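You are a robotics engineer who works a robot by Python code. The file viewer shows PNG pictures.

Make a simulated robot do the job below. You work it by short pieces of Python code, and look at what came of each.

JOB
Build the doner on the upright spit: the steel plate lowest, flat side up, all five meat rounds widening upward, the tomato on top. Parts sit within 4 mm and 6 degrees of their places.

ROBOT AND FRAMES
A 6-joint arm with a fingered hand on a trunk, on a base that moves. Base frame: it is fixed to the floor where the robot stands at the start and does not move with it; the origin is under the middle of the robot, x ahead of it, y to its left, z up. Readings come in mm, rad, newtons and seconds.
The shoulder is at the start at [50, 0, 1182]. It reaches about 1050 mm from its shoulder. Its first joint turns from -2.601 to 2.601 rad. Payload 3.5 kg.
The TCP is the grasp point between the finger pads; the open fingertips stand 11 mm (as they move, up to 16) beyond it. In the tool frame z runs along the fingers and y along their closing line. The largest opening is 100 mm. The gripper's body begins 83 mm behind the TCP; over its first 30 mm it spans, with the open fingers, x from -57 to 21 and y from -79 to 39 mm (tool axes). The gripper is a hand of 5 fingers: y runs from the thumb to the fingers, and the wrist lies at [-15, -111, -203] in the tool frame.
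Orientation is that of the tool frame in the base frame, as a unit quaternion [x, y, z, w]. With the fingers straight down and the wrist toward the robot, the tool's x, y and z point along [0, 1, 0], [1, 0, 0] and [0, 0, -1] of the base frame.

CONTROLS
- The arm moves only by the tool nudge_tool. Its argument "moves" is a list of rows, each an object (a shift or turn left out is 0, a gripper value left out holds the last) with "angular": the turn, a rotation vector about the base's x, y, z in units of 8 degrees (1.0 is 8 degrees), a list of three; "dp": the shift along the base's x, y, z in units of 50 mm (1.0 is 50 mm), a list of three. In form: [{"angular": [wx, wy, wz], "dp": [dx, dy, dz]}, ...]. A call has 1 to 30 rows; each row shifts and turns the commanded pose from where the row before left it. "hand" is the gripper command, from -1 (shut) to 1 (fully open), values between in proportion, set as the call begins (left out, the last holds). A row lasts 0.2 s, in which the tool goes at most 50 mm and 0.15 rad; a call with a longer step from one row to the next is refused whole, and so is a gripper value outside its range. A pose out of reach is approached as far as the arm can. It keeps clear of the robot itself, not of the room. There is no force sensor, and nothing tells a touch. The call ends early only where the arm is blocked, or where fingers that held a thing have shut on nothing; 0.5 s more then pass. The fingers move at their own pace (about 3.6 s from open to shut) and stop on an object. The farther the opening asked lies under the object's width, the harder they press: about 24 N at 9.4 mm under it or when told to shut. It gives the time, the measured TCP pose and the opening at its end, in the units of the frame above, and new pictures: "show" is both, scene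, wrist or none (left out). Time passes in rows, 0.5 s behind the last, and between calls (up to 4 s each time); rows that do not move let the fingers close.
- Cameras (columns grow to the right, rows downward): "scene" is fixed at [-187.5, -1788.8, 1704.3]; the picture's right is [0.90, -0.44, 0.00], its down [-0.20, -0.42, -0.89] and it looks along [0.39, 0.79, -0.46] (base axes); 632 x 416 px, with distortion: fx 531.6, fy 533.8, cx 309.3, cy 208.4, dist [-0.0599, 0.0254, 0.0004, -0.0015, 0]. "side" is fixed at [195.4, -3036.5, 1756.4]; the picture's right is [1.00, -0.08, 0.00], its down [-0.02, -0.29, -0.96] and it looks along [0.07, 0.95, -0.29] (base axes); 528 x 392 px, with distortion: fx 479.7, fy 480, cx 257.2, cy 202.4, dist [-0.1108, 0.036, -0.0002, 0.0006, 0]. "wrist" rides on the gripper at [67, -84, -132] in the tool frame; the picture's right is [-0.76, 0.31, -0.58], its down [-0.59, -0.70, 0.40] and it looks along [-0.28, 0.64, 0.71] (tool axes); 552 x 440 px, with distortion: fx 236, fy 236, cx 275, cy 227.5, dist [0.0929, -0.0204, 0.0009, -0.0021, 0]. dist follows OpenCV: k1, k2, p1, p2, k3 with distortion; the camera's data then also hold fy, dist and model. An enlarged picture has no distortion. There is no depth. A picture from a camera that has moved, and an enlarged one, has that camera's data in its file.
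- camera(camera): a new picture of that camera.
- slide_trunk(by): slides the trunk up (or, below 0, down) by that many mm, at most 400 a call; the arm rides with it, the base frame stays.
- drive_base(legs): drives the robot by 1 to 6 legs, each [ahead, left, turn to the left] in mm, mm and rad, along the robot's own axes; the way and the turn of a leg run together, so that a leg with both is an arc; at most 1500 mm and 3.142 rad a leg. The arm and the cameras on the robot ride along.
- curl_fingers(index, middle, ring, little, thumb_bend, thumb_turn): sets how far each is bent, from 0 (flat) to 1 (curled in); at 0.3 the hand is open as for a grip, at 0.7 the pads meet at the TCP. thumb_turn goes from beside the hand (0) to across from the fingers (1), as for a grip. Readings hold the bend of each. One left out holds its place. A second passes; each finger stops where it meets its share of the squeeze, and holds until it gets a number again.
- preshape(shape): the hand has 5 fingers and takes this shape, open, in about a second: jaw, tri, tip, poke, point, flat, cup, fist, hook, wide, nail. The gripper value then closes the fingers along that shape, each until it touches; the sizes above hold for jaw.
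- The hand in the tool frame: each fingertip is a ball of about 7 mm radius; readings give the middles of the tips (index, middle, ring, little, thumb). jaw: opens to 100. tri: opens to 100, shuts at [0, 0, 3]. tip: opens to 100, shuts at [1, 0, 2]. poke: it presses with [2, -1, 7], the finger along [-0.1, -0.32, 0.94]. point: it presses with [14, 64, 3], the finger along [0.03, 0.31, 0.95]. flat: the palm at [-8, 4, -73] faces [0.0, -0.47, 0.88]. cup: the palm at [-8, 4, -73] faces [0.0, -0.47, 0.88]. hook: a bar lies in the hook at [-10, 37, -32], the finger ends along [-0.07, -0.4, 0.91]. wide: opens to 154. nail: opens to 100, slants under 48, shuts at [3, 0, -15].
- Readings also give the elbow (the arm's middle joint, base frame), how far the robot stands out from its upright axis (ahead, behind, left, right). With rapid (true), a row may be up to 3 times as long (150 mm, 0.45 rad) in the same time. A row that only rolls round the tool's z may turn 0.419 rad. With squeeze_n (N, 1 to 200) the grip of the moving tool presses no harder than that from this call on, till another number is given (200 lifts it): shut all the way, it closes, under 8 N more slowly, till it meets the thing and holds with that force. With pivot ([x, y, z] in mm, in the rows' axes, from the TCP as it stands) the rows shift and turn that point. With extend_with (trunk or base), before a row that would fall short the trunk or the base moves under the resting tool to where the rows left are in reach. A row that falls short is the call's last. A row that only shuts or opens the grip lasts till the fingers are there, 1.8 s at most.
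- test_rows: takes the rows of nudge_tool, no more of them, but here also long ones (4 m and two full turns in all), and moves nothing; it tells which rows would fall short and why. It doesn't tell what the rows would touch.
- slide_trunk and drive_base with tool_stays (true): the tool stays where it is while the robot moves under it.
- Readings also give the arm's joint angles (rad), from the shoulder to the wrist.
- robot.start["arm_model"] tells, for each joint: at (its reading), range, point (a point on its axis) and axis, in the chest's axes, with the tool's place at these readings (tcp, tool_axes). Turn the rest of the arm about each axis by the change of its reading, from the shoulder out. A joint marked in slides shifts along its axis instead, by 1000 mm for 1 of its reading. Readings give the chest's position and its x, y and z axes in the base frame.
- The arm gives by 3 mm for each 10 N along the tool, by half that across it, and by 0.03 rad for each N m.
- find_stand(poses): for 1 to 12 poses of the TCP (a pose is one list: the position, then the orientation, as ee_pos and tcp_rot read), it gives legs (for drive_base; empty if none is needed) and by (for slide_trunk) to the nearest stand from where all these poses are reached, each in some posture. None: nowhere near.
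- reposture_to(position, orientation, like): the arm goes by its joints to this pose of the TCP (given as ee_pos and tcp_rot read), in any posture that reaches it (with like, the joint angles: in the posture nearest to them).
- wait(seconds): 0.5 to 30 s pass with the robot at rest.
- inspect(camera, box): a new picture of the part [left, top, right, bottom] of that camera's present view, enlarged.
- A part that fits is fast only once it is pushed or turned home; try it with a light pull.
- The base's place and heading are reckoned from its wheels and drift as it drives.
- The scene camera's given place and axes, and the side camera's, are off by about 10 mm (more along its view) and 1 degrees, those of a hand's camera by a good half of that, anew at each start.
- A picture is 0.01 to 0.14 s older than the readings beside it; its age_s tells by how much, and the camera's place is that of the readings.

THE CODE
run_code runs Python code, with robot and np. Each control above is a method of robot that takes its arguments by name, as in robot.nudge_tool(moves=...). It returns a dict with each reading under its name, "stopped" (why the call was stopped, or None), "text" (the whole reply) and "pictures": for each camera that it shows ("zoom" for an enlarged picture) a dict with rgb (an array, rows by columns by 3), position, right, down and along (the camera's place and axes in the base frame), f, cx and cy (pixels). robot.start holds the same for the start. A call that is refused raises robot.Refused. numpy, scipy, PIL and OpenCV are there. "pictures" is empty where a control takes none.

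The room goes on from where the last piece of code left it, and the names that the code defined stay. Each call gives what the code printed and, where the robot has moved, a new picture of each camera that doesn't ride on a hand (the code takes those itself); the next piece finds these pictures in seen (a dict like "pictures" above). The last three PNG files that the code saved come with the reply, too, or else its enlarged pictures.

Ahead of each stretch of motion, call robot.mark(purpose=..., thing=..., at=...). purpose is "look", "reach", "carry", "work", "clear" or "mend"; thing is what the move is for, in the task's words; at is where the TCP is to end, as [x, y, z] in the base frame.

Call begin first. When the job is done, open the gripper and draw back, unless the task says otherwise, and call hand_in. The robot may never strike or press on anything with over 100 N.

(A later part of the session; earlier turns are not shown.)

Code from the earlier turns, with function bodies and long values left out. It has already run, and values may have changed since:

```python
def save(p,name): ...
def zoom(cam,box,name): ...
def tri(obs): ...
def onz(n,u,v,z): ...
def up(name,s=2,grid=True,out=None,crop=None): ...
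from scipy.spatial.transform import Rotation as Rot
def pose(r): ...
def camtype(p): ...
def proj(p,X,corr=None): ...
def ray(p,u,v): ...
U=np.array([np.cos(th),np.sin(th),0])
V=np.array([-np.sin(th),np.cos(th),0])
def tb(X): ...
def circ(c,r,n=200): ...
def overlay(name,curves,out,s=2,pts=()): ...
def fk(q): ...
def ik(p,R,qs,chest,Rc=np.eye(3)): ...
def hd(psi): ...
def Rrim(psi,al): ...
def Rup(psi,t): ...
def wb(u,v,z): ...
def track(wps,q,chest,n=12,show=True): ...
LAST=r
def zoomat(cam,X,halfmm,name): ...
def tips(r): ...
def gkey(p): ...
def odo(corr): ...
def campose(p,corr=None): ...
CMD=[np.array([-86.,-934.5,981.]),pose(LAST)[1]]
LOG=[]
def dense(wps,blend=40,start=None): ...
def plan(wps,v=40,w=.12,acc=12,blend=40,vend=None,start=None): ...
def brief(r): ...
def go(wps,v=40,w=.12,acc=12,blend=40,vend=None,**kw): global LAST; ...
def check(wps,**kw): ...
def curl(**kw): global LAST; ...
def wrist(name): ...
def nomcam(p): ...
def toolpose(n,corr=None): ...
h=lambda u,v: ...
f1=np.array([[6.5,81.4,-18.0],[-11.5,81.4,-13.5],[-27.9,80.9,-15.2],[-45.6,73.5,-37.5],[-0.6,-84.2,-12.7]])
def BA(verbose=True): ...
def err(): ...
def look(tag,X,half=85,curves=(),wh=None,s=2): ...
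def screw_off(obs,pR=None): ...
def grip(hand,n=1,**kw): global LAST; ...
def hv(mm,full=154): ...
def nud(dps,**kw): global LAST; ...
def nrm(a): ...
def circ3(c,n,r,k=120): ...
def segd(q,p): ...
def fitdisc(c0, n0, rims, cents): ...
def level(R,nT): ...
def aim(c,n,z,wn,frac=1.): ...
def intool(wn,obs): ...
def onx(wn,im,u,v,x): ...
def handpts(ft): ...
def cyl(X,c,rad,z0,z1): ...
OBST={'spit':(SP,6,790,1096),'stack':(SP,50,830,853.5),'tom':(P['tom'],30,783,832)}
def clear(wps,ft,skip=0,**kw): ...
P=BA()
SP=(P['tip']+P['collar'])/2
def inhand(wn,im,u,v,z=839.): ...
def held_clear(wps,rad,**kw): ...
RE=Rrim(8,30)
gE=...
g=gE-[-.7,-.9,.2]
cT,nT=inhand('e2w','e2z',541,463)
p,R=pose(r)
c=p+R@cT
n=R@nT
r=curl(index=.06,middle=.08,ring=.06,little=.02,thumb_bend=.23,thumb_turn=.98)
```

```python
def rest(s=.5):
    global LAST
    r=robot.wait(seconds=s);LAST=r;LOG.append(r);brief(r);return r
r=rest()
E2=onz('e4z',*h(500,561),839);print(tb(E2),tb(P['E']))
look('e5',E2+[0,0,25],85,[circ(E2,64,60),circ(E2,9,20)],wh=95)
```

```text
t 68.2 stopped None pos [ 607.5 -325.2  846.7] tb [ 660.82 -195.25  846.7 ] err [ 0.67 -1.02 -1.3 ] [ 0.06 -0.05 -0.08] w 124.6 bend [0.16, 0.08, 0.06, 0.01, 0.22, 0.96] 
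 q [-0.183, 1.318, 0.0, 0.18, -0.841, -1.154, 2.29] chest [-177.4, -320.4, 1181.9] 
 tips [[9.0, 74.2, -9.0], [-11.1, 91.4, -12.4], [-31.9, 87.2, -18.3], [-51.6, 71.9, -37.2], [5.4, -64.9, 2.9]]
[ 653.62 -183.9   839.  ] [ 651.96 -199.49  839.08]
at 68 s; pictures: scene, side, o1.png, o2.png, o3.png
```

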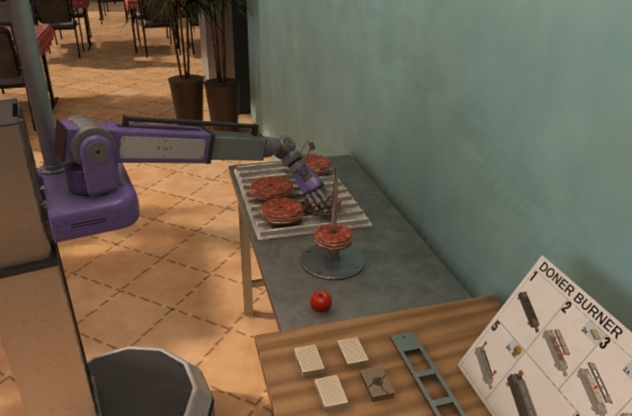

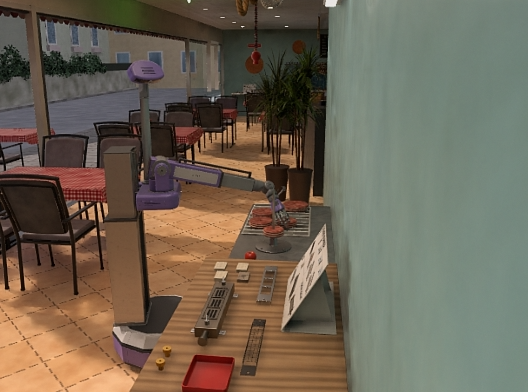

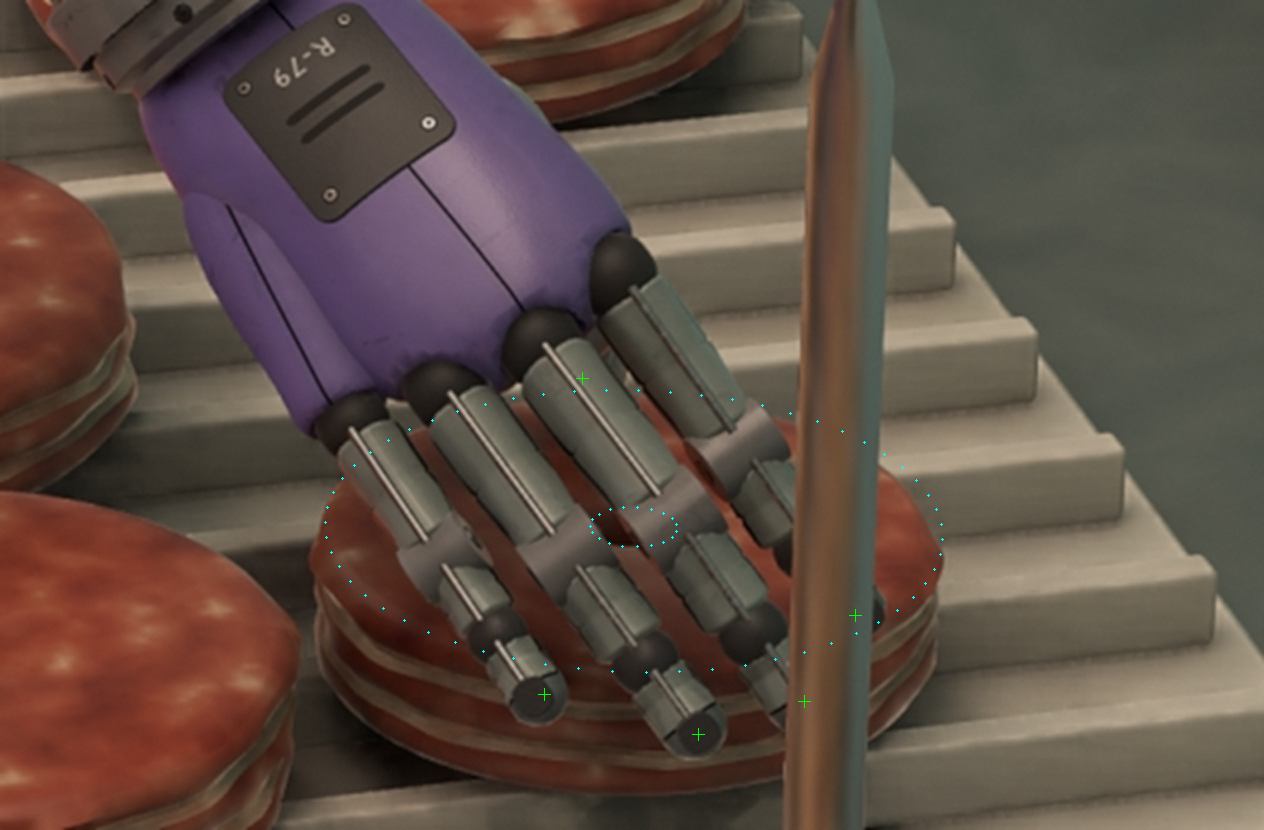

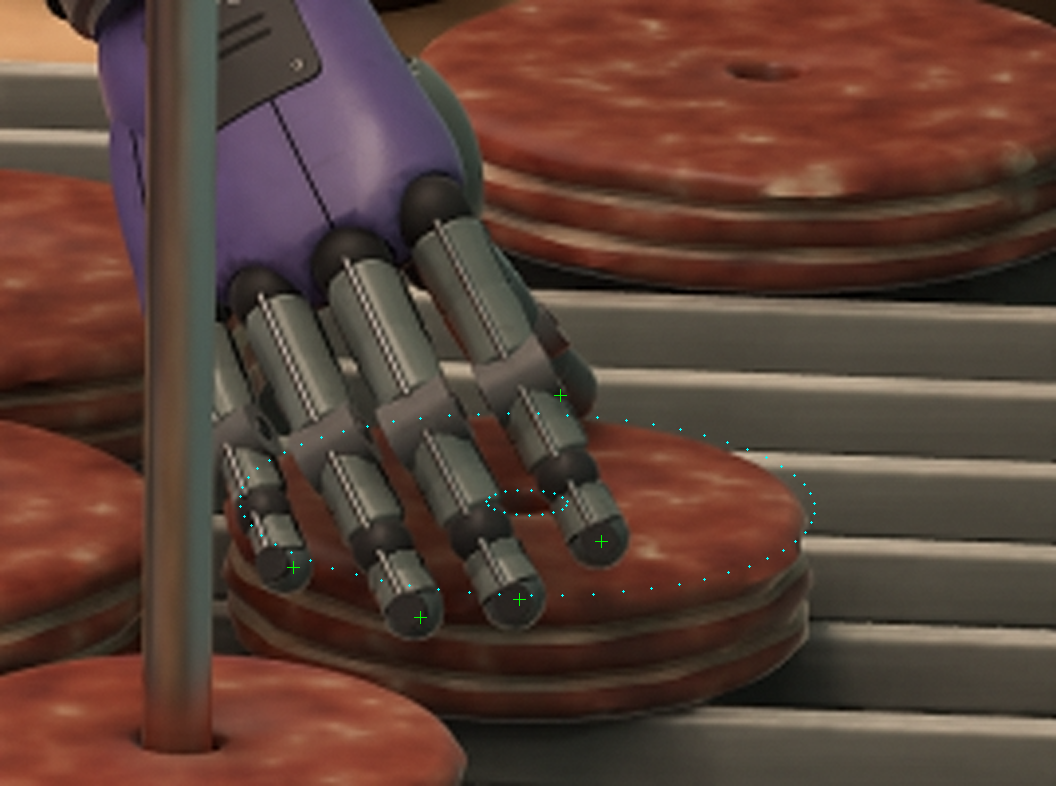

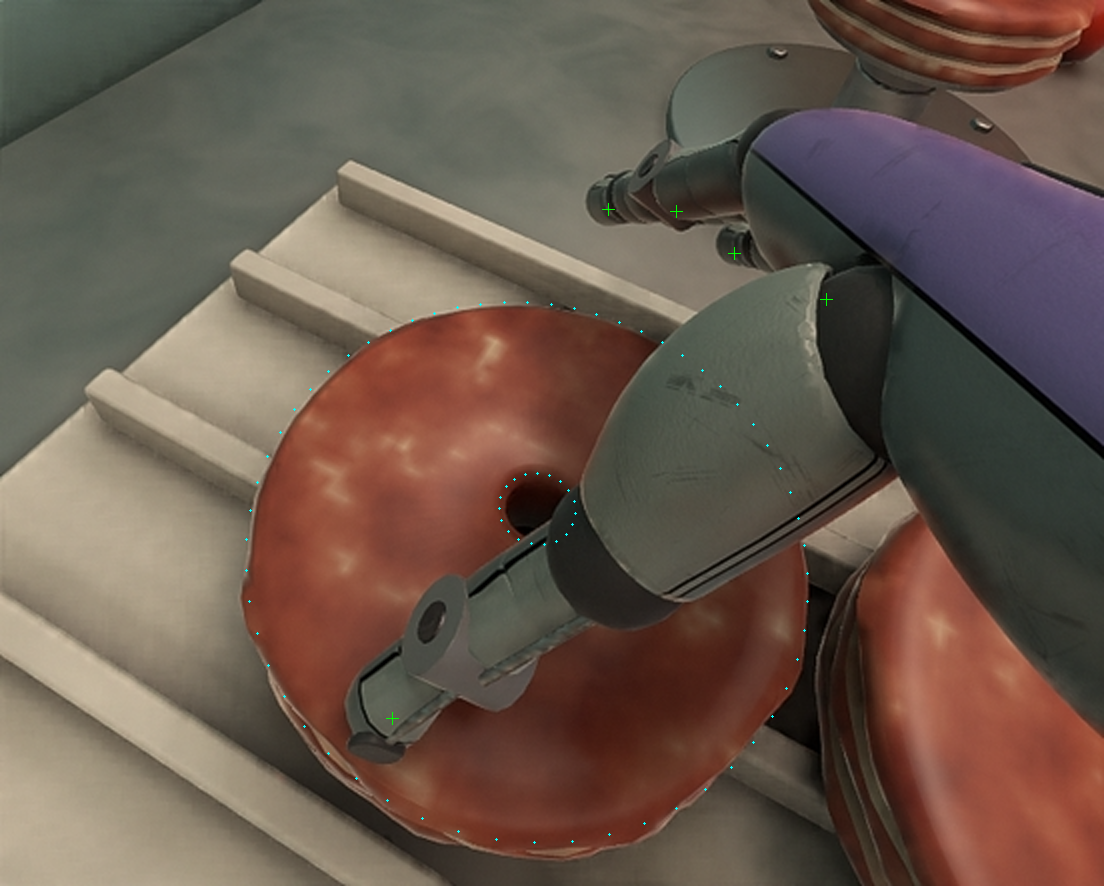

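```python
print('finger mode IP',onx('e5w','e5z',432,620,13),'e4',onx('e4w','e4z',415,700,13))
print('e3 (84)',onx('e3w','e3z',416,711,12),'e2 (125)',onx('e2w','e2z',420,805,11),'e1 (148)',onx('e1w','e1z',448,744,9),'a2 (A)',onx('a2w','a2z',390,769,12),'a1 (135)',onx('a1w','a1z',459,699,9),'p6 (95)',onx('p6w','p6z',456,728,9))
print('index PIP e5',onx('e5w','e5z',648,167,18),'e2',onx('e2w','e2z',646,166,18),'e1',onx('e1w','e1z',709,72,18),'a2',onx('a2w','a2z',631,194,18),'e3',onx('e3w','e3z',623,225,18))
print('E before lift',tb(onz('e2z',*h(541,463),839)),'after',tb(onz('e3z',*h(527,560),839)))
for r_ in LOG: print(r_['clock'],r_['ee_pos'][2],r_['width'])
print(LOG[-3]['text'])
```

```text
finger mode IP [ 13.  -54.3 -16.6] e4 [ 13.  -58.6 -28.1]
e3 (84) [ 12.  -58.2 -22.4] e2 (125) [ 11.  -68.3 -35.1] e1 (148) [  9.  -65.4 -30.3] a2 (A) [ 12.  -64.3 -23.7] a1 (135) [  9.  -59.6 -26.2] p6 (95) [  9.  -57.9 -20.6]
index PIP e5 [ 18.   50.  -42.6] e2 [ 18.   52.8 -47.4] e1 [ 18.   57.9 -54.7] a2 [ 18.   37.4 -42.1] e3 [ 18.   34.8 -41.2]
E before lift [ 653.2  -195.42  839.  ] after [ 650.29 -184.84  839.  ]
9.2 850.1 127.5
11.1 803.6 127.5
12.4 804.0 75.1
13.1 803.7 100.6
15.3 801.1 129.9
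16.9 800.4 95.5
18.6 840.2 87.2
22.7 1131.9 88.5
24.7 1079.2 88.5
28.1 856.7 88.5
31.0 856.2 135.3
37.5 877.4 135.3
39.4 826.5 134.8
41.9 828.5 100.1
43.4 864.6 100.7
49.4 1124.0 100.6
51.6 1048.3 100.6
54.4 873.8 100.6
56.5 872.8 147.7
61.3 863.3 147.8
63.0 824.5 149.8
64.9 825.9 125.0
66.4 849.7 83.6
67.7 846.8 111.3
68.2 846.7 124.6
clock: 66.4
ee_pos: [607.5, -324.9, 849.7]
tcp_rot: [0.966, -0.033, 0.258, 0.006]
width: 83.6
shape: wide
bend: [0.41, 0.3, 0.24, 0.34, 0.35, 0.98]
fingertips: [[5.5, 43.7, 2.9], [-11.4, 57.0, 2.8], [-26.4, 68.4, -5.4], [-43.3, 51.6, -18.8], [4.1, -49.5, 4.1]]
joint angles: [-0.182, 1.321, 0.0, 0.178, -0.836, -1.152, 2.286]
elbow: [404.8, -223.0, 1045.5]
joints allow a turn about the tool's z of: [1.222, -1.571]
trunk travel left (down, up): [-677.0, 33.0]
robot x, y, heading: [-178.1, -322.1, -0.008]
stands out: [805.0, 332.0, 310.0, 310.0]
chest position: [-178.1, -319.8, 1181.7]
chest axes: [[1.0, -0.0023, -0.0003], [0.0023, 1.0, -0.0008], [0.0003, 0.0008, 1.0]]
at 68 s; pictures: none, as the robot has not moved
```

```python
E2=wb(652,-184.5,839);OBST['E']=(E2,64,809.5,838)
RE=Rrim(25,30);gE=E2+10*hd(25)-8.5*hd(-65);gE[2]=817.3
robot.mark(purpose='reach',thing='second meat round',at=gE.tolist())
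e=np.array([.5,-.5,0])
r=go([(CMD[0]+[0,0,8],None),(gE-e+[0,0,38],RE)],v=12,w=.06,acc=5,blend=10,hand=1.0)
look('e6',E2+[0,0,20],85,[circ(E2,64,60),circ(E2,9,20)],wh=95)
```

```text
8 rows
t 70.3 stopped None pos [ 608.2 -303.1  855.7] tb [ 657.03 -173.47  855.7 ] err [-0.12 -1.29  0.4 ] [-0.17 -0.02  0.21] w 153.8 bend [0.11, 0.13, 0.1, 0.0, 0.0, 1.0] 
 q [-0.168, 1.316, 0.0, 0.148, -0.801, -0.927, 2.051] chest [-177.5, -320.4, 1181.9] 
 tips [[6.3, 81.2, -20.5], [-10.0, 84.2, -16.0], [-28.5, 83.9, -19.8], [-46.8, 77.1, -42.4], [-0.1, -84.8, -13.6]]
at 70 s; pictures: scene, side, o1.png, o2.png, o3.png
```

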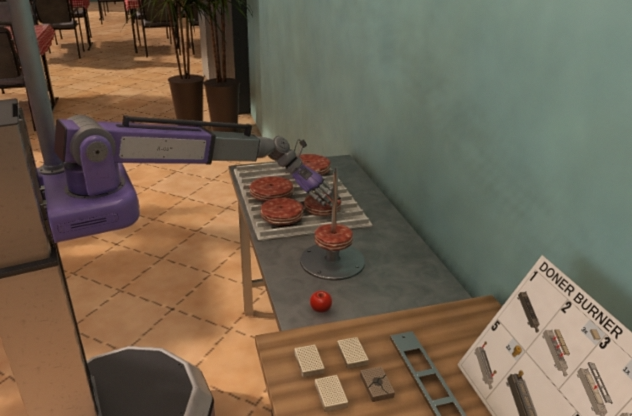

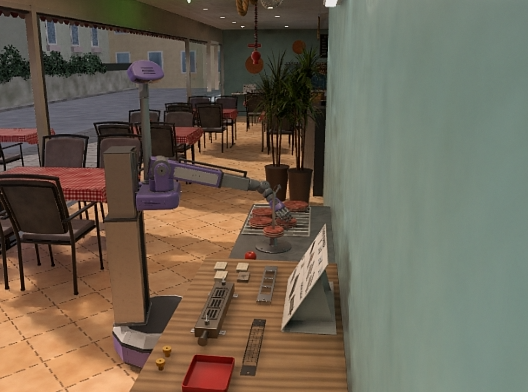

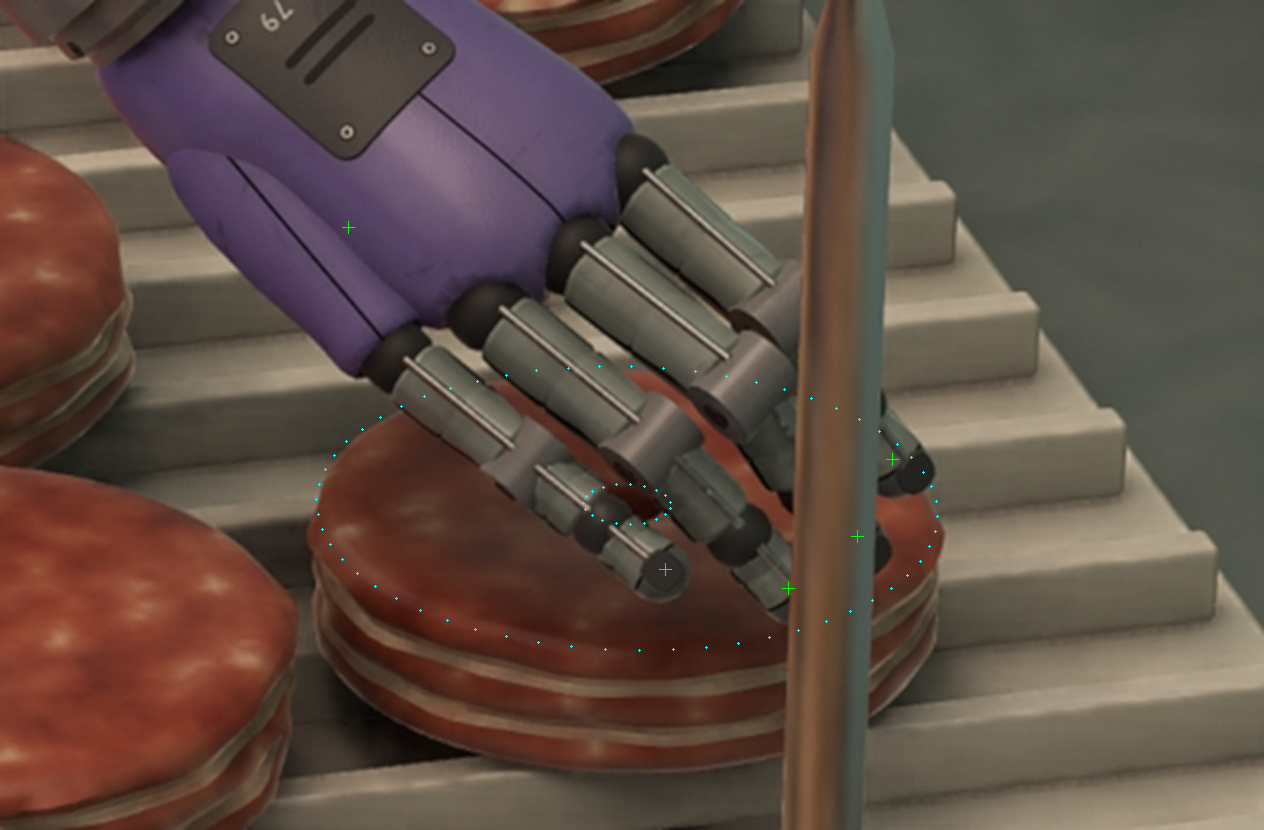

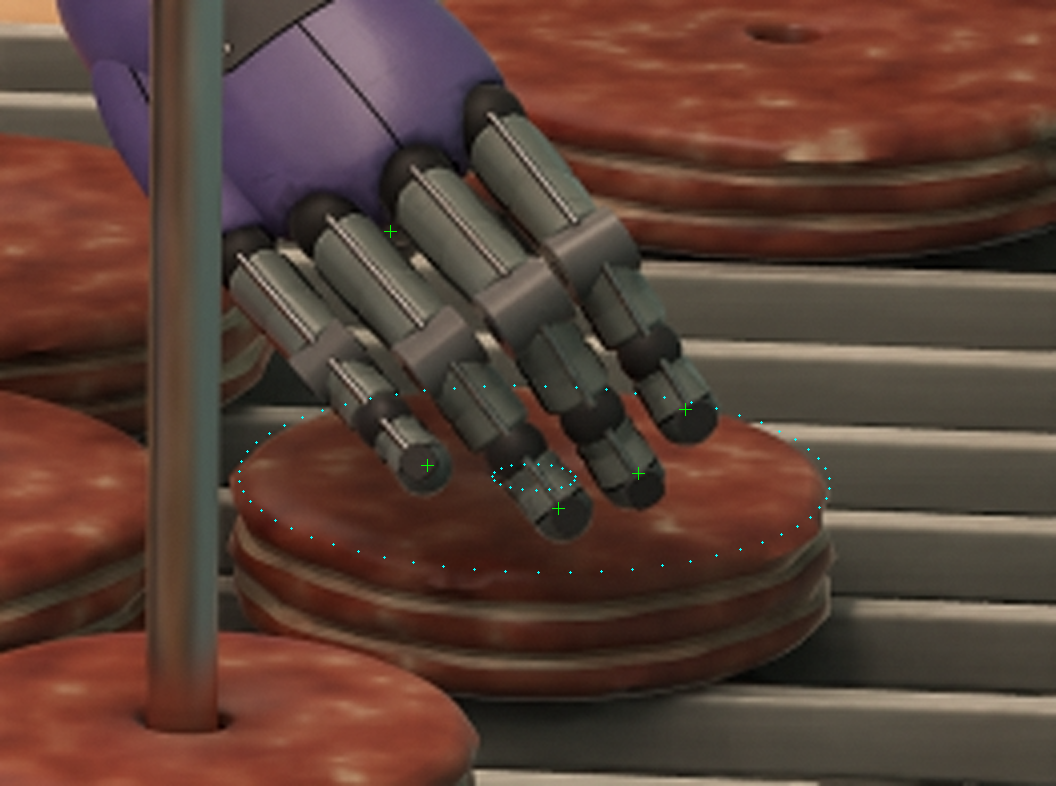

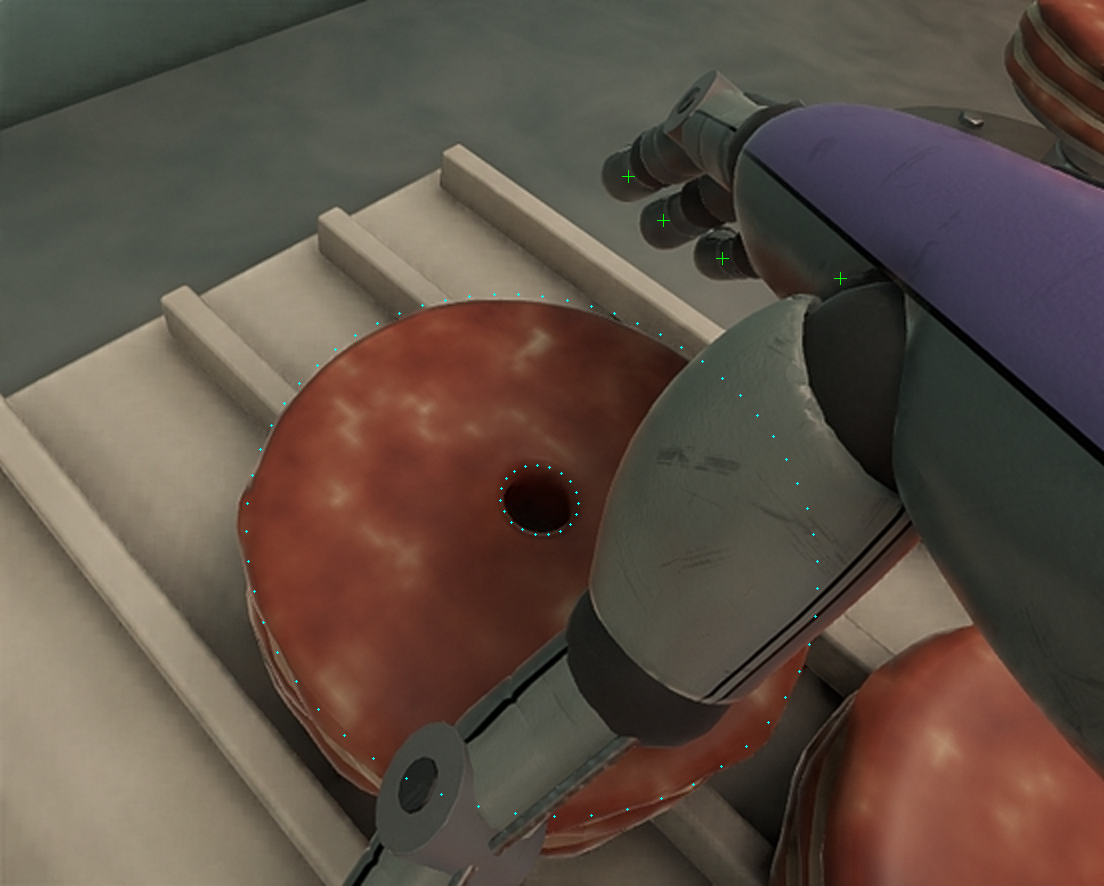

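```python
r=go([(gE-e,RE)],v=14,acc=6,vend=3)
r=nud([[0,0,0]]*8,hand=hv(85),squeeze_n=200)
look('e7',E2,75,[circ(E2,64,60),circ(E2,9,20)],wh=95)
```

```text
7 rows
t 72.0 stopped None pos [ 609.5 -302.2  819.2] tb [ 658.12 -172.32  819.2 ] err [ 1.18 -0.39  1.9 ] [-0.02 -0.12  0.13] w 153.9 bend [0.11, 0.13, 0.1, 0.0, 0.0, 1.0] 
 q [-0.168, 1.262, 0.0, 0.157, -0.827, -0.89, 2.098] chest [-177.8, -320.3, 1182.0] 
 tips [[6.3, 81.2, -20.5], [-10.0, 84.2, -16.0], [-28.5, 83.9, -19.8], [-46.8, 77.1, -42.4], [1.1, -84.6, -13.5]]
t 74.4 stopped None pos [ 608.6 -302.5  820.2] tb [ 657.3 -172.8  820.2] err [ 0.28 -0.69  2.9 ] [0.04 0.11 0.28] w 147.8 bend [0.15, 0.17, 0.14, 0.08, 0.0, 1.0] 
 q [-0.168, 1.264, 0.0, 0.157, -0.824, -0.892, 2.094] chest [-178.5, -320.3, 1182.1] 
 tips [[6.5, 78.0, -14.6], [-11.9, 78.3, -11.3], [-27.7, 79.5, -15.7], [-44.9, 68.5, -32.0], [0.9, -84.1, -13.4]]
at 74 s; pictures: scene, side, o1.png, o2.png, o3.png
```

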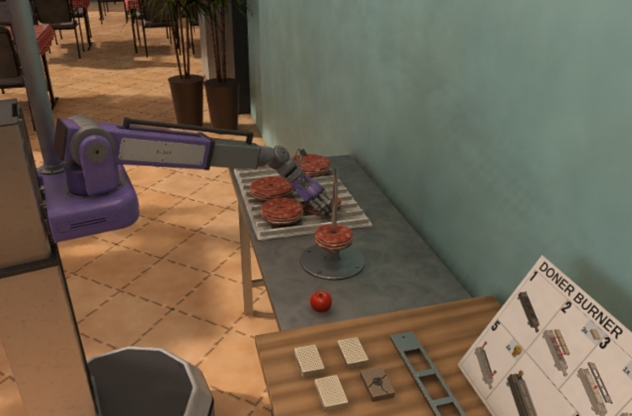

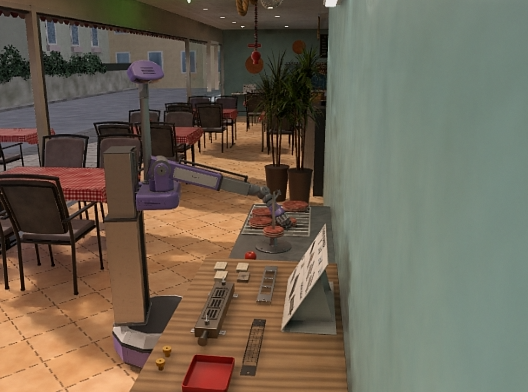

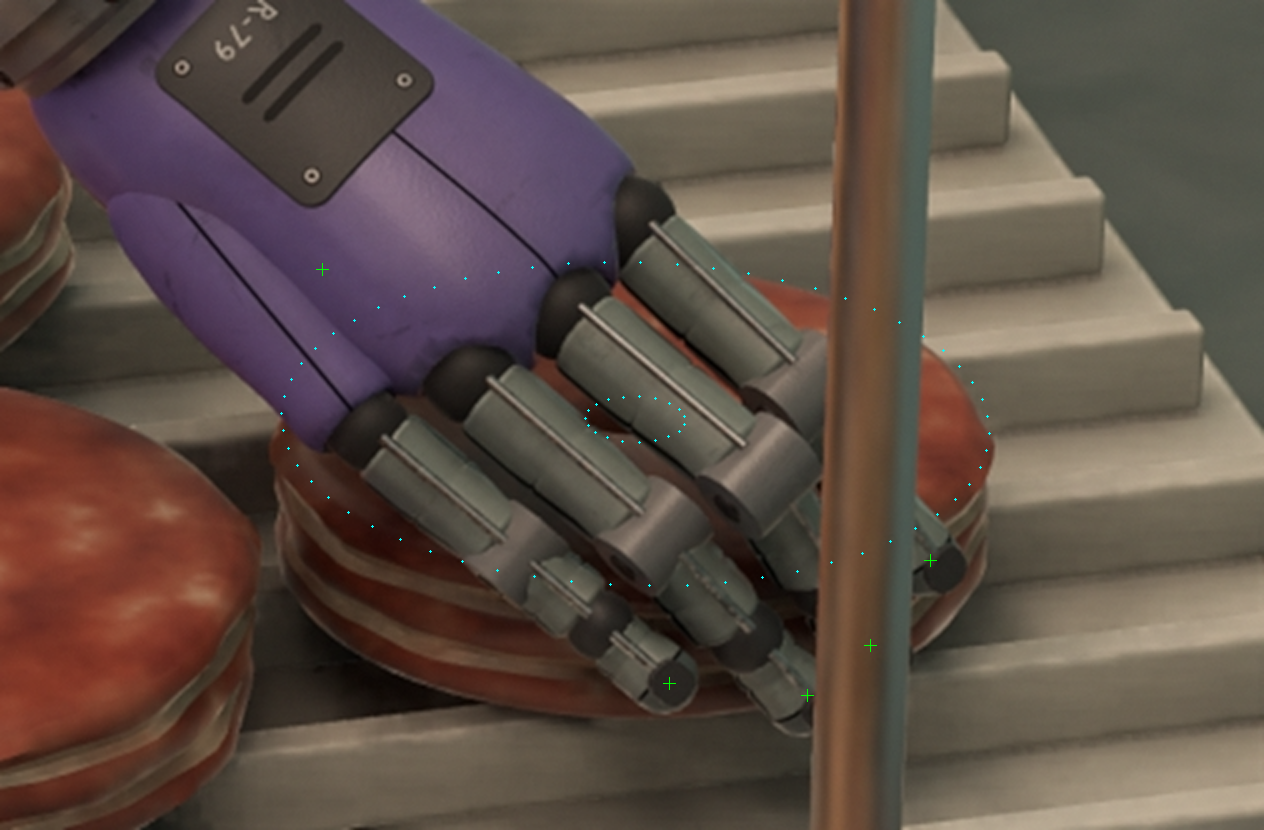

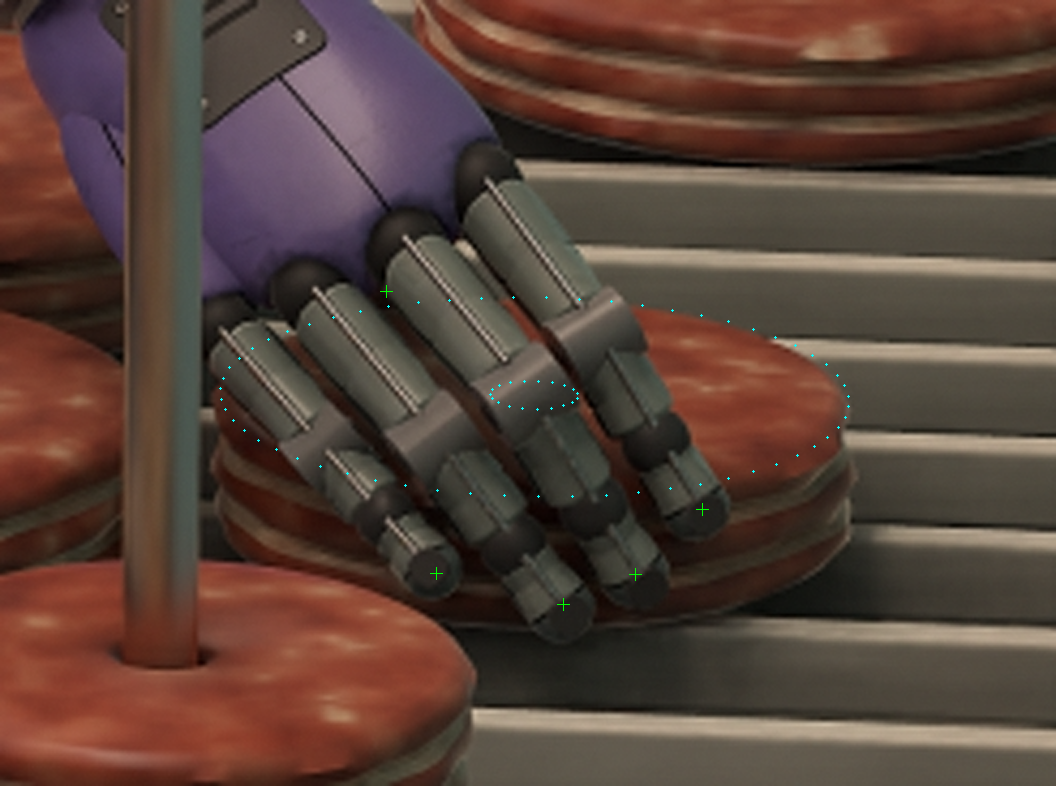

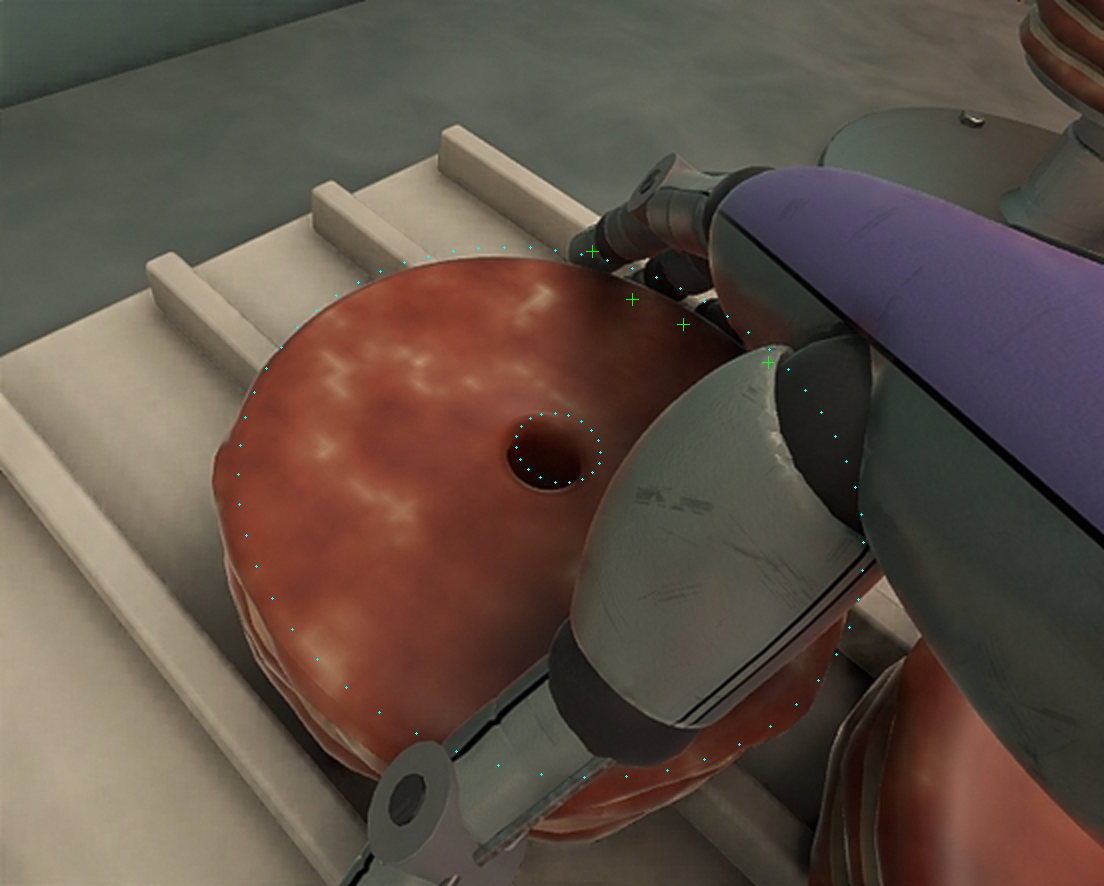

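```python
tgt=CMD[0]+97*U-15.5*V
robot.mark(purpose='work',thing='second meat round',at=tgt.tolist())
r=go([(tgt,None)],v=14,acc=4,squeeze_n=10)
E3=wb(750,-199.5,839)
look('e8',E3,85,[circ(E3,64,60),circ(E3,9,20)],wh=95,s=1)
```

```text
11 rows
t 77.1 stopped None pos [ 700.2 -337.9  819.8] tb [ 754.17 -188.89  819.8 ] err [ 0.04 -1.24  2.5 ] [0.16 0.01 0.3 ] w 148.7 bend [0.15, 0.17, 0.14, 0.08, 0.0, 1.0] 
 q [-0.096, 1.3, 0.0, 0.239, -0.78, -0.866, 1.997] chest [-178.4, -320.5, 1182.1] 
 tips [[6.4, 77.4, -16.3], [-10.1, 78.0, -11.0], [-27.4, 79.8, -14.5], [-44.9, 68.5, -32.0], [0.2, -83.8, -12.7]]
at 77 s; pictures: scene, side, o1.png, o2.png, o3.png
```

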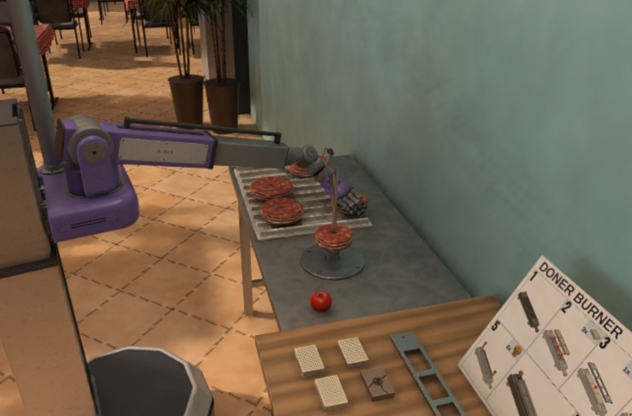

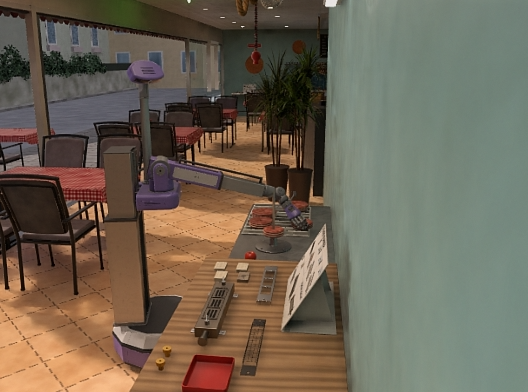

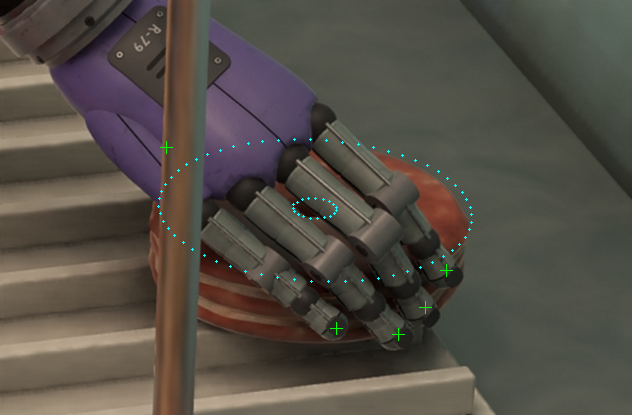

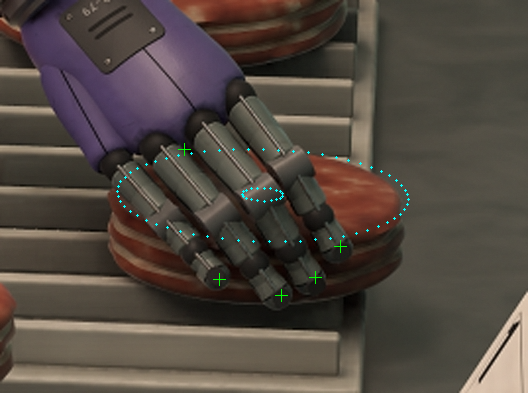

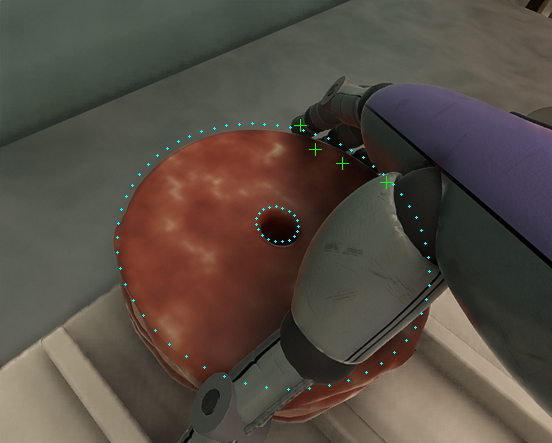

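```python
E3=onz('e8z',278.5,227,839);print(tb(E3));OBST['E']=(E3,64,809.5,838)
RU=Rup(0,8);pu=wb(655,-197,935)
ch=np.array(LAST['chest position']);q=np.array(LAST['joint angles'])
p_l=CMD[0]+[0,0,85]-25*U
qa=ik(p_l,CMD[1],q,ch);qb=ik(pu,RU,[-.05,1.3,0,.1,-.3,-.5,-2.6],ch);print(qa,qb)
for nm,p_,R_ in [('Egrasp',wb(720,-197,853),Rup(0,3)),('Epre',wb(665,-197,853),Rup(0,3)),('top',SP-30*hd(-52)+[0,0,1160],Rup(-52,0)),('low',SP-30*hd(-52)+[0,0,945],Rup(-52,0)),('Dpre',wb(410,-197,853),Rup(0,3)),('Cpre',wb(405,-19,853),Rup(0,3)),('B',wb(645,161,853),Rup(0,3))]:
    print(nm,ik(p_,R_,qb,ch).round(3).tolist())
H=handpts(f1);out={}
for s in np.linspace(0,1,40):
    p_,R_,_=fk(qa+(qb-qa)*s);X=H[:,:3]@R_.T+p_+ch
    for k,o in OBST.items(): out[k]=min(out.get(k,1e9),(cyl(X,*o)-H[:,3]).min())
print(out)
```

```text
[ 748.38 -198.44  839.  ]
[-0.1   1.41  0.    0.2  -0.73 -0.95  1.92] [-0.08  1.38  0.    0.08 -0.34 -0.64 -2.66]
Egrasp [-0.059, 1.24, 0.0, 0.159, -0.496, -0.431, -2.513]
Epre [-0.084, 1.211, 0.0, 0.109, -0.566, -0.418, -2.426]
top [0.101, 1.737, 0.0, 0.058, -0.794, -1.246, -2.062]
low [0.1, 1.338, 0.0, 0.065, -0.946, -0.986, -1.722]
Dpre [-0.317, 0.989, 0.0, -0.103, -1.149, -0.431, -1.676]
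Cpre [-0.691, 1.121, 0.0, -0.003, -1.017, -0.779, -1.611]
B [-0.588, 1.292, 0.0, 0.273, -0.86, -0.803, -1.885]
{'spit': np.float64(182.4621292182133), 'stack': np.float64(146.28229220155725), 'tom': np.float64(398.4353075170512), 'E': np.float64(22.180297265325326), 'D': np.float64(27.645759758203802), 'C': np.float64(83.76907122047736), 'B': np.float64(190.07494969953788)}
at 77 s; pictures: none, as the robot has not moved
```

```python
robot.mark(purpose='clear',thing='second meat round',at=p_l.tolist())
r=nud([[0,0,0]]*2+[[0,0,3],[0,0,9],[0,0,15],np.array([0,0,22])-6*U,np.array([0,0,22])-10*U,np.array([0,0,16])-7*U,np.array([0,0,8])-3*U],hand=1.0,squeeze_n=200)
pu=wb(655,-197,950);qb=ik(pu,RU,qb,ch)
robot.mark(purpose='reach',thing='second meat round',at=wb(720,-197,853).tolist())
def jrows(qa,qb,n):
    ps=[];Rs=[]
    for s in np.linspace(0,1,n+1):
        p_,R_,_=fk(qa+(qb-qa)*s);ps.append(p_+ch);Rs.append(Rot.from_matrix(R_).as_matrix())
    return list(zip(ps,Rs))[1:]
qa=ik(CMD[0],CMD[1],np.array(r['joint angles']),ch)
wps=jrows(qa,qb,24);wps[-1]=(pu,RU)
rows=check(wps,v=45,w=.24,acc=14,blend=0);t=robot.test_rows(moves=rows)['text'];print(t)
if t.startswith('every'):
    r=go(wps,v=45,w=.24,acc=14,blend=0,rapid=True,hand=hv(96))
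    c=pose(r)[0]+pose(r)[1]@[0,5,-35]
    look('u1',c,80,[],wh=110)
```

```text
t 80.0 stopped None pos [ 677.9 -331.6  910.8] tb [ 731.06 -187.24  910.8 ] err [ 3.2  -0.21 -1.5 ] [-0.17 -0.02  0.21] w 154.1 bend [0.11, 0.13, 0.09, 0.0, 0.0, 1.0] 
 q [-0.108, 1.421, 0.0, 0.199, -0.73, -0.962, 1.908] chest [-176.5, -320.7, 1180.7] 
 tips [[5.6, 82.3, -20.2], [-11.5, 84.6, -16.0], [-27.8, 84.6, -20.1], [-47.0, 75.9, -43.1], [-0.5, -84.7, -14.4]]
22 rows; q min [-0.106, 1.405, 0.078, -0.727, -0.964, -2.671] max [-0.084, 1.422, 0.195, -0.331, -0.667, 1.91] end [-0.084, 1.405, 0.078, -0.331, -0.667, -2.671] dq [0.   0.   0.01 0.02 0.02 0.25]
every row is in reach
fingertips at the last pose, as now bent (base frame): [[571.0, -326.0, 872.0], [578.0, -310.0, 869.0], [577.0, -292.0, 869.0], [560.0, -269.0, 881.0], [601.0, -326.0, 1036.0]]
22 rows
t 84.9 stopped None pos [ 602.8 -327.8  950.9] tb [ 656.75 -198.75  950.9 ] err [ 1.36 -2.07  0.9 ] [-0.19  0.03 -0.08] w 96.3 bend [0.32, 0.32, 0.32, 0.32, 0.32, 0.98] 
 q [-0.087, 1.405, 0.0, 0.08, -0.333, -0.667, -2.67] chest [-176.8, -320.7, 1180.7] 
 tips [[5.2, 54.0, 0.9], [-11.3, 55.2, 4.2], [-27.0, 55.1, -0.5], [-44.5, 52.1, -20.2], [-0.1, -55.5, 2.7]]
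at 85 s; pictures: scene, side, o1.png, o2.png, o3.png
```

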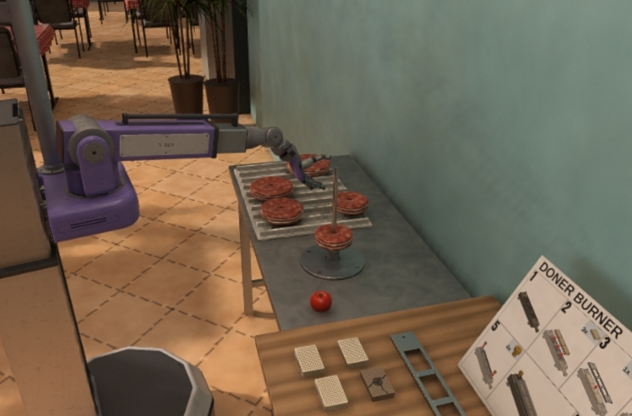

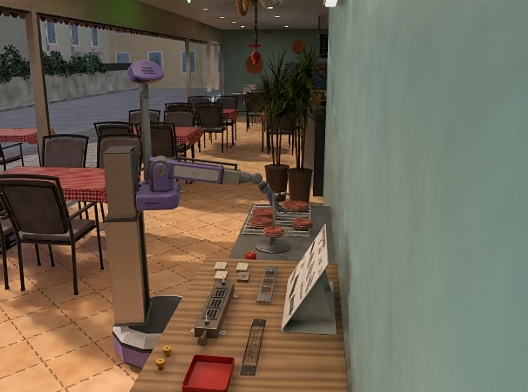

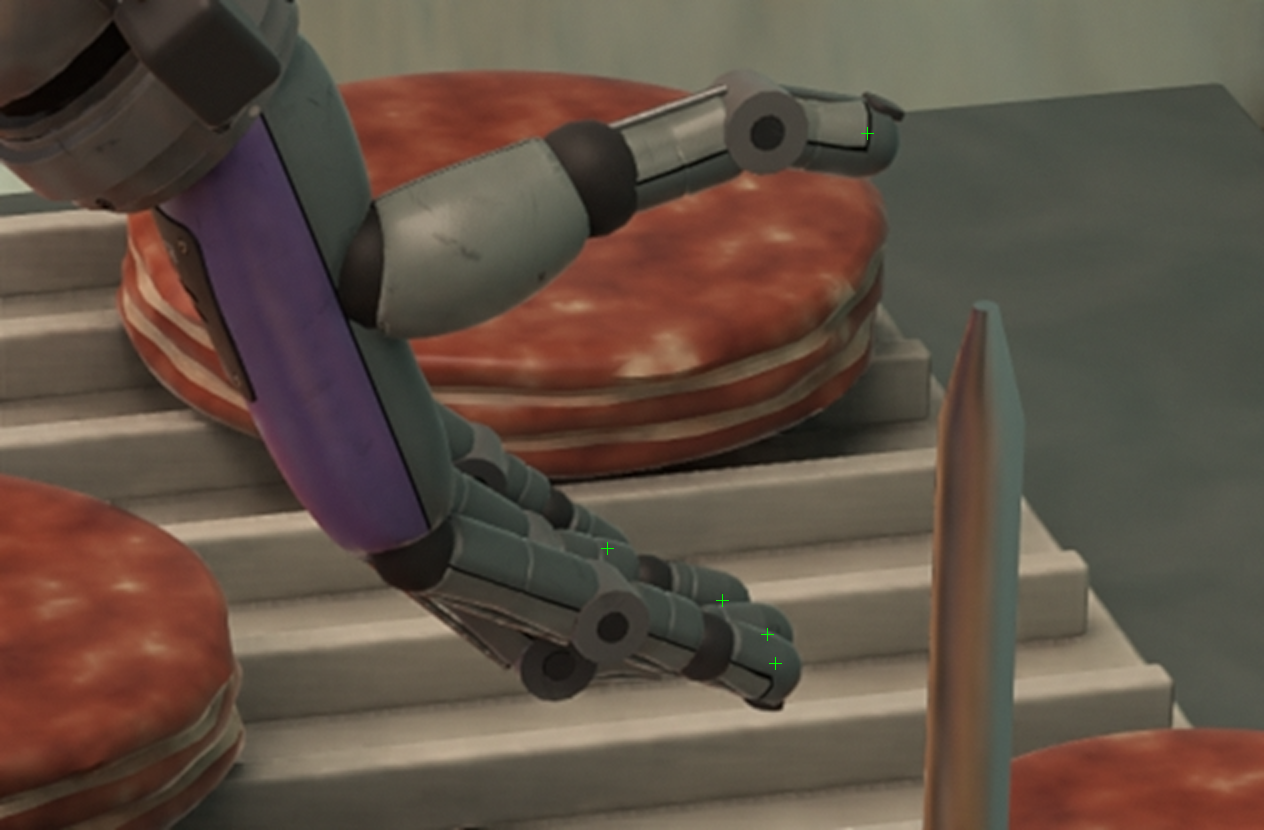

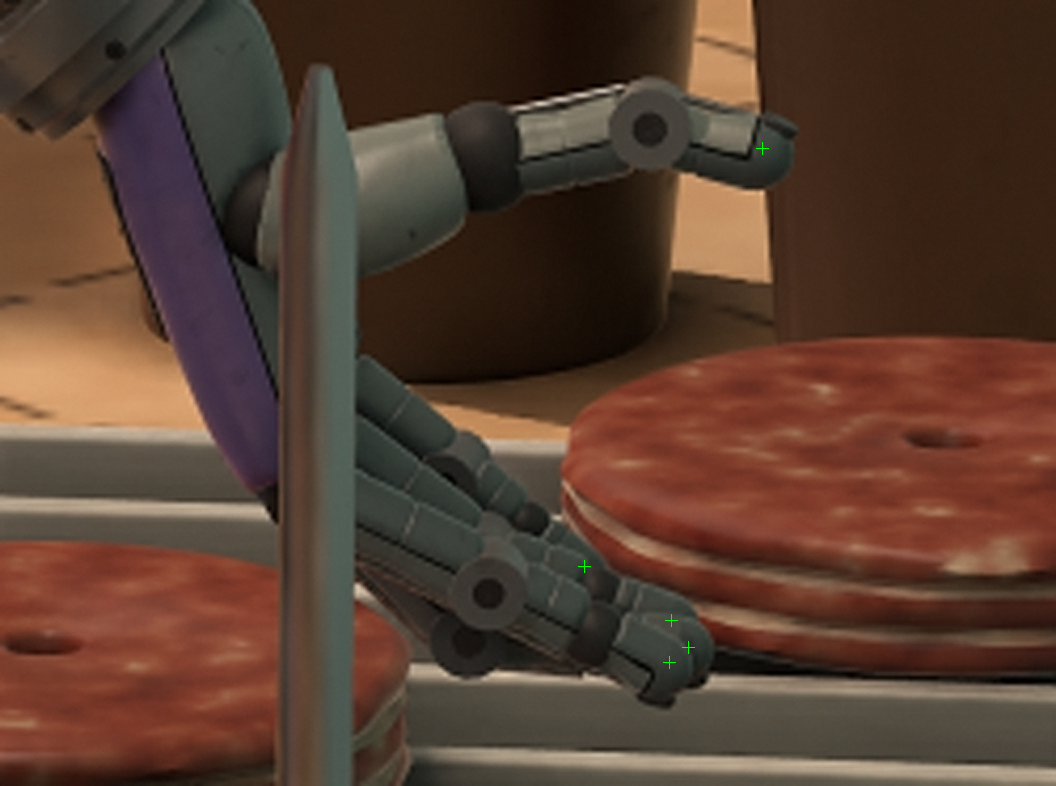

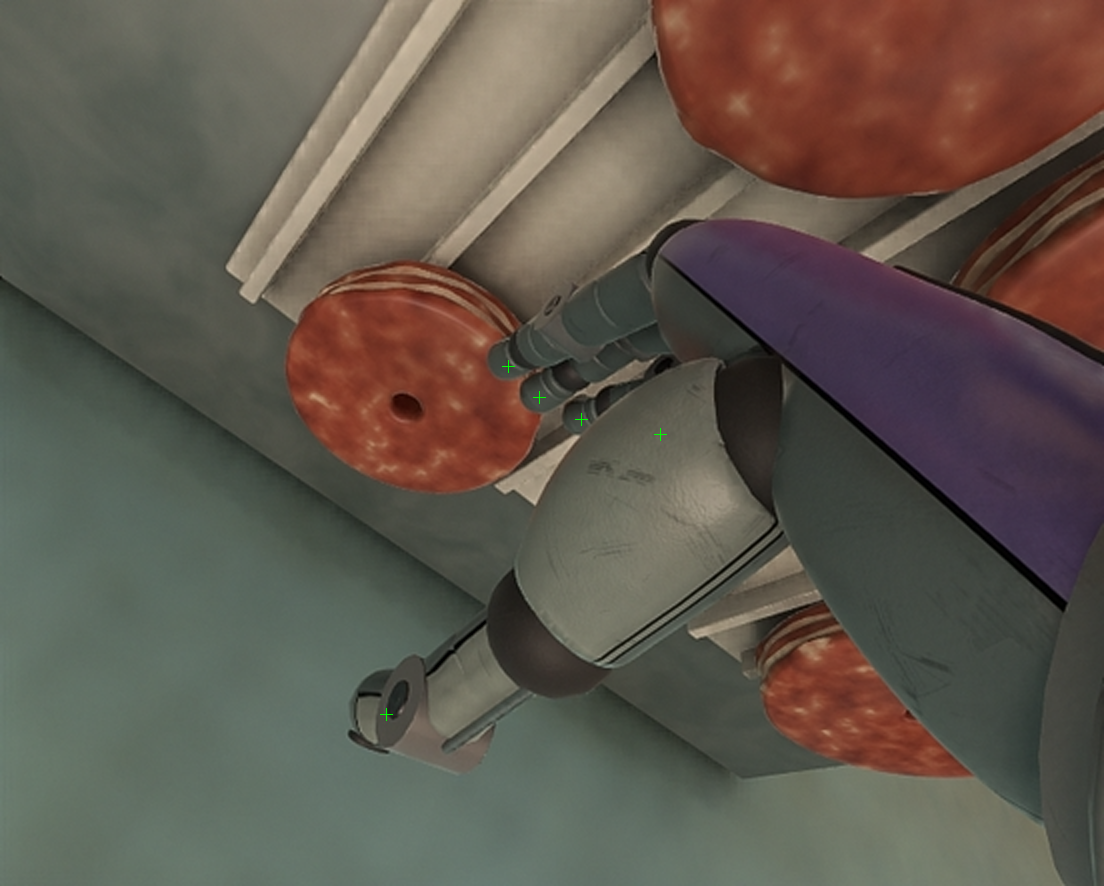

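```python
J={'IP':[(767,132),(650,129)],'tMCP':[(589,178),(481,156)],'iPIP':[(612,626),(488,593)],'mPIP':[(558,665),(466,641)],'iDIP':[(700,645),(590,635)]}
for k,(a,b) in J.items(): print(k,intool('u1w',[('u1s',*a),('u1d',*b)]))
r=curl(index=.33,middle=.33,ring=1,little=1,thumb_bend=1.0,thumb_turn=.98)
r=rest(.6)
look('u2',c,80,[],wh=110)
```

```text
IP [  6.6 -58.9 -20.3]
tMCP [  4.2 -46.8 -53.2]
iPIP [ 14.8  41.3 -37.4]
mPIP [ -3.   58.  -40.7]
iDIP [  5.7  49.2 -15.5]
t 86.1 stopped None pos [ 602.3 -327.5  951. ] tb [ 656.2  -198.56  951.  ] err [ 0.86 -1.77  1.  ] [-0.06  0.13 -0.09] w 18.8 bend [0.33, 0.33, 0.65, 0.67, 0.91, 1.0] 
 q [-0.087, 1.405, 0.0, 0.08, -0.333, -0.667, -2.669] chest [-176.8, -320.7, 1180.7] 
 tips [[5.7, 51.8, 0.4], [-12.0, 54.2, 4.0], [-28.8, 12.5, 0.2], [-43.8, 15.5, -12.3], [9.3, 23.4, -14.8]]
t 86.7 stopped None pos [ 602.3 -327.6  951. ] tb [ 656.22 -198.65  951.  ] err [ 0.86 -1.87  1.  ] [-0.06  0.13 -0.09] w 25.9 bend [0.32, 0.33, 0.8, 0.77, 1.0, 0.68] 
 q [-0.087, 1.405, 0.0, 0.08, -0.333, -0.667, -2.669] chest [-176.8, -320.7, 1180.7] 
 tips [[5.7, 52.3, 1.0], [-12.0, 54.2, 4.0], [-25.2, -10.5, -10.8], [-40.8, -2.6, -16.5], [15.4, 30.1, -32.3]]
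at 87 s; pictures: scene, side, o1.png, o2.png, o3.png
```

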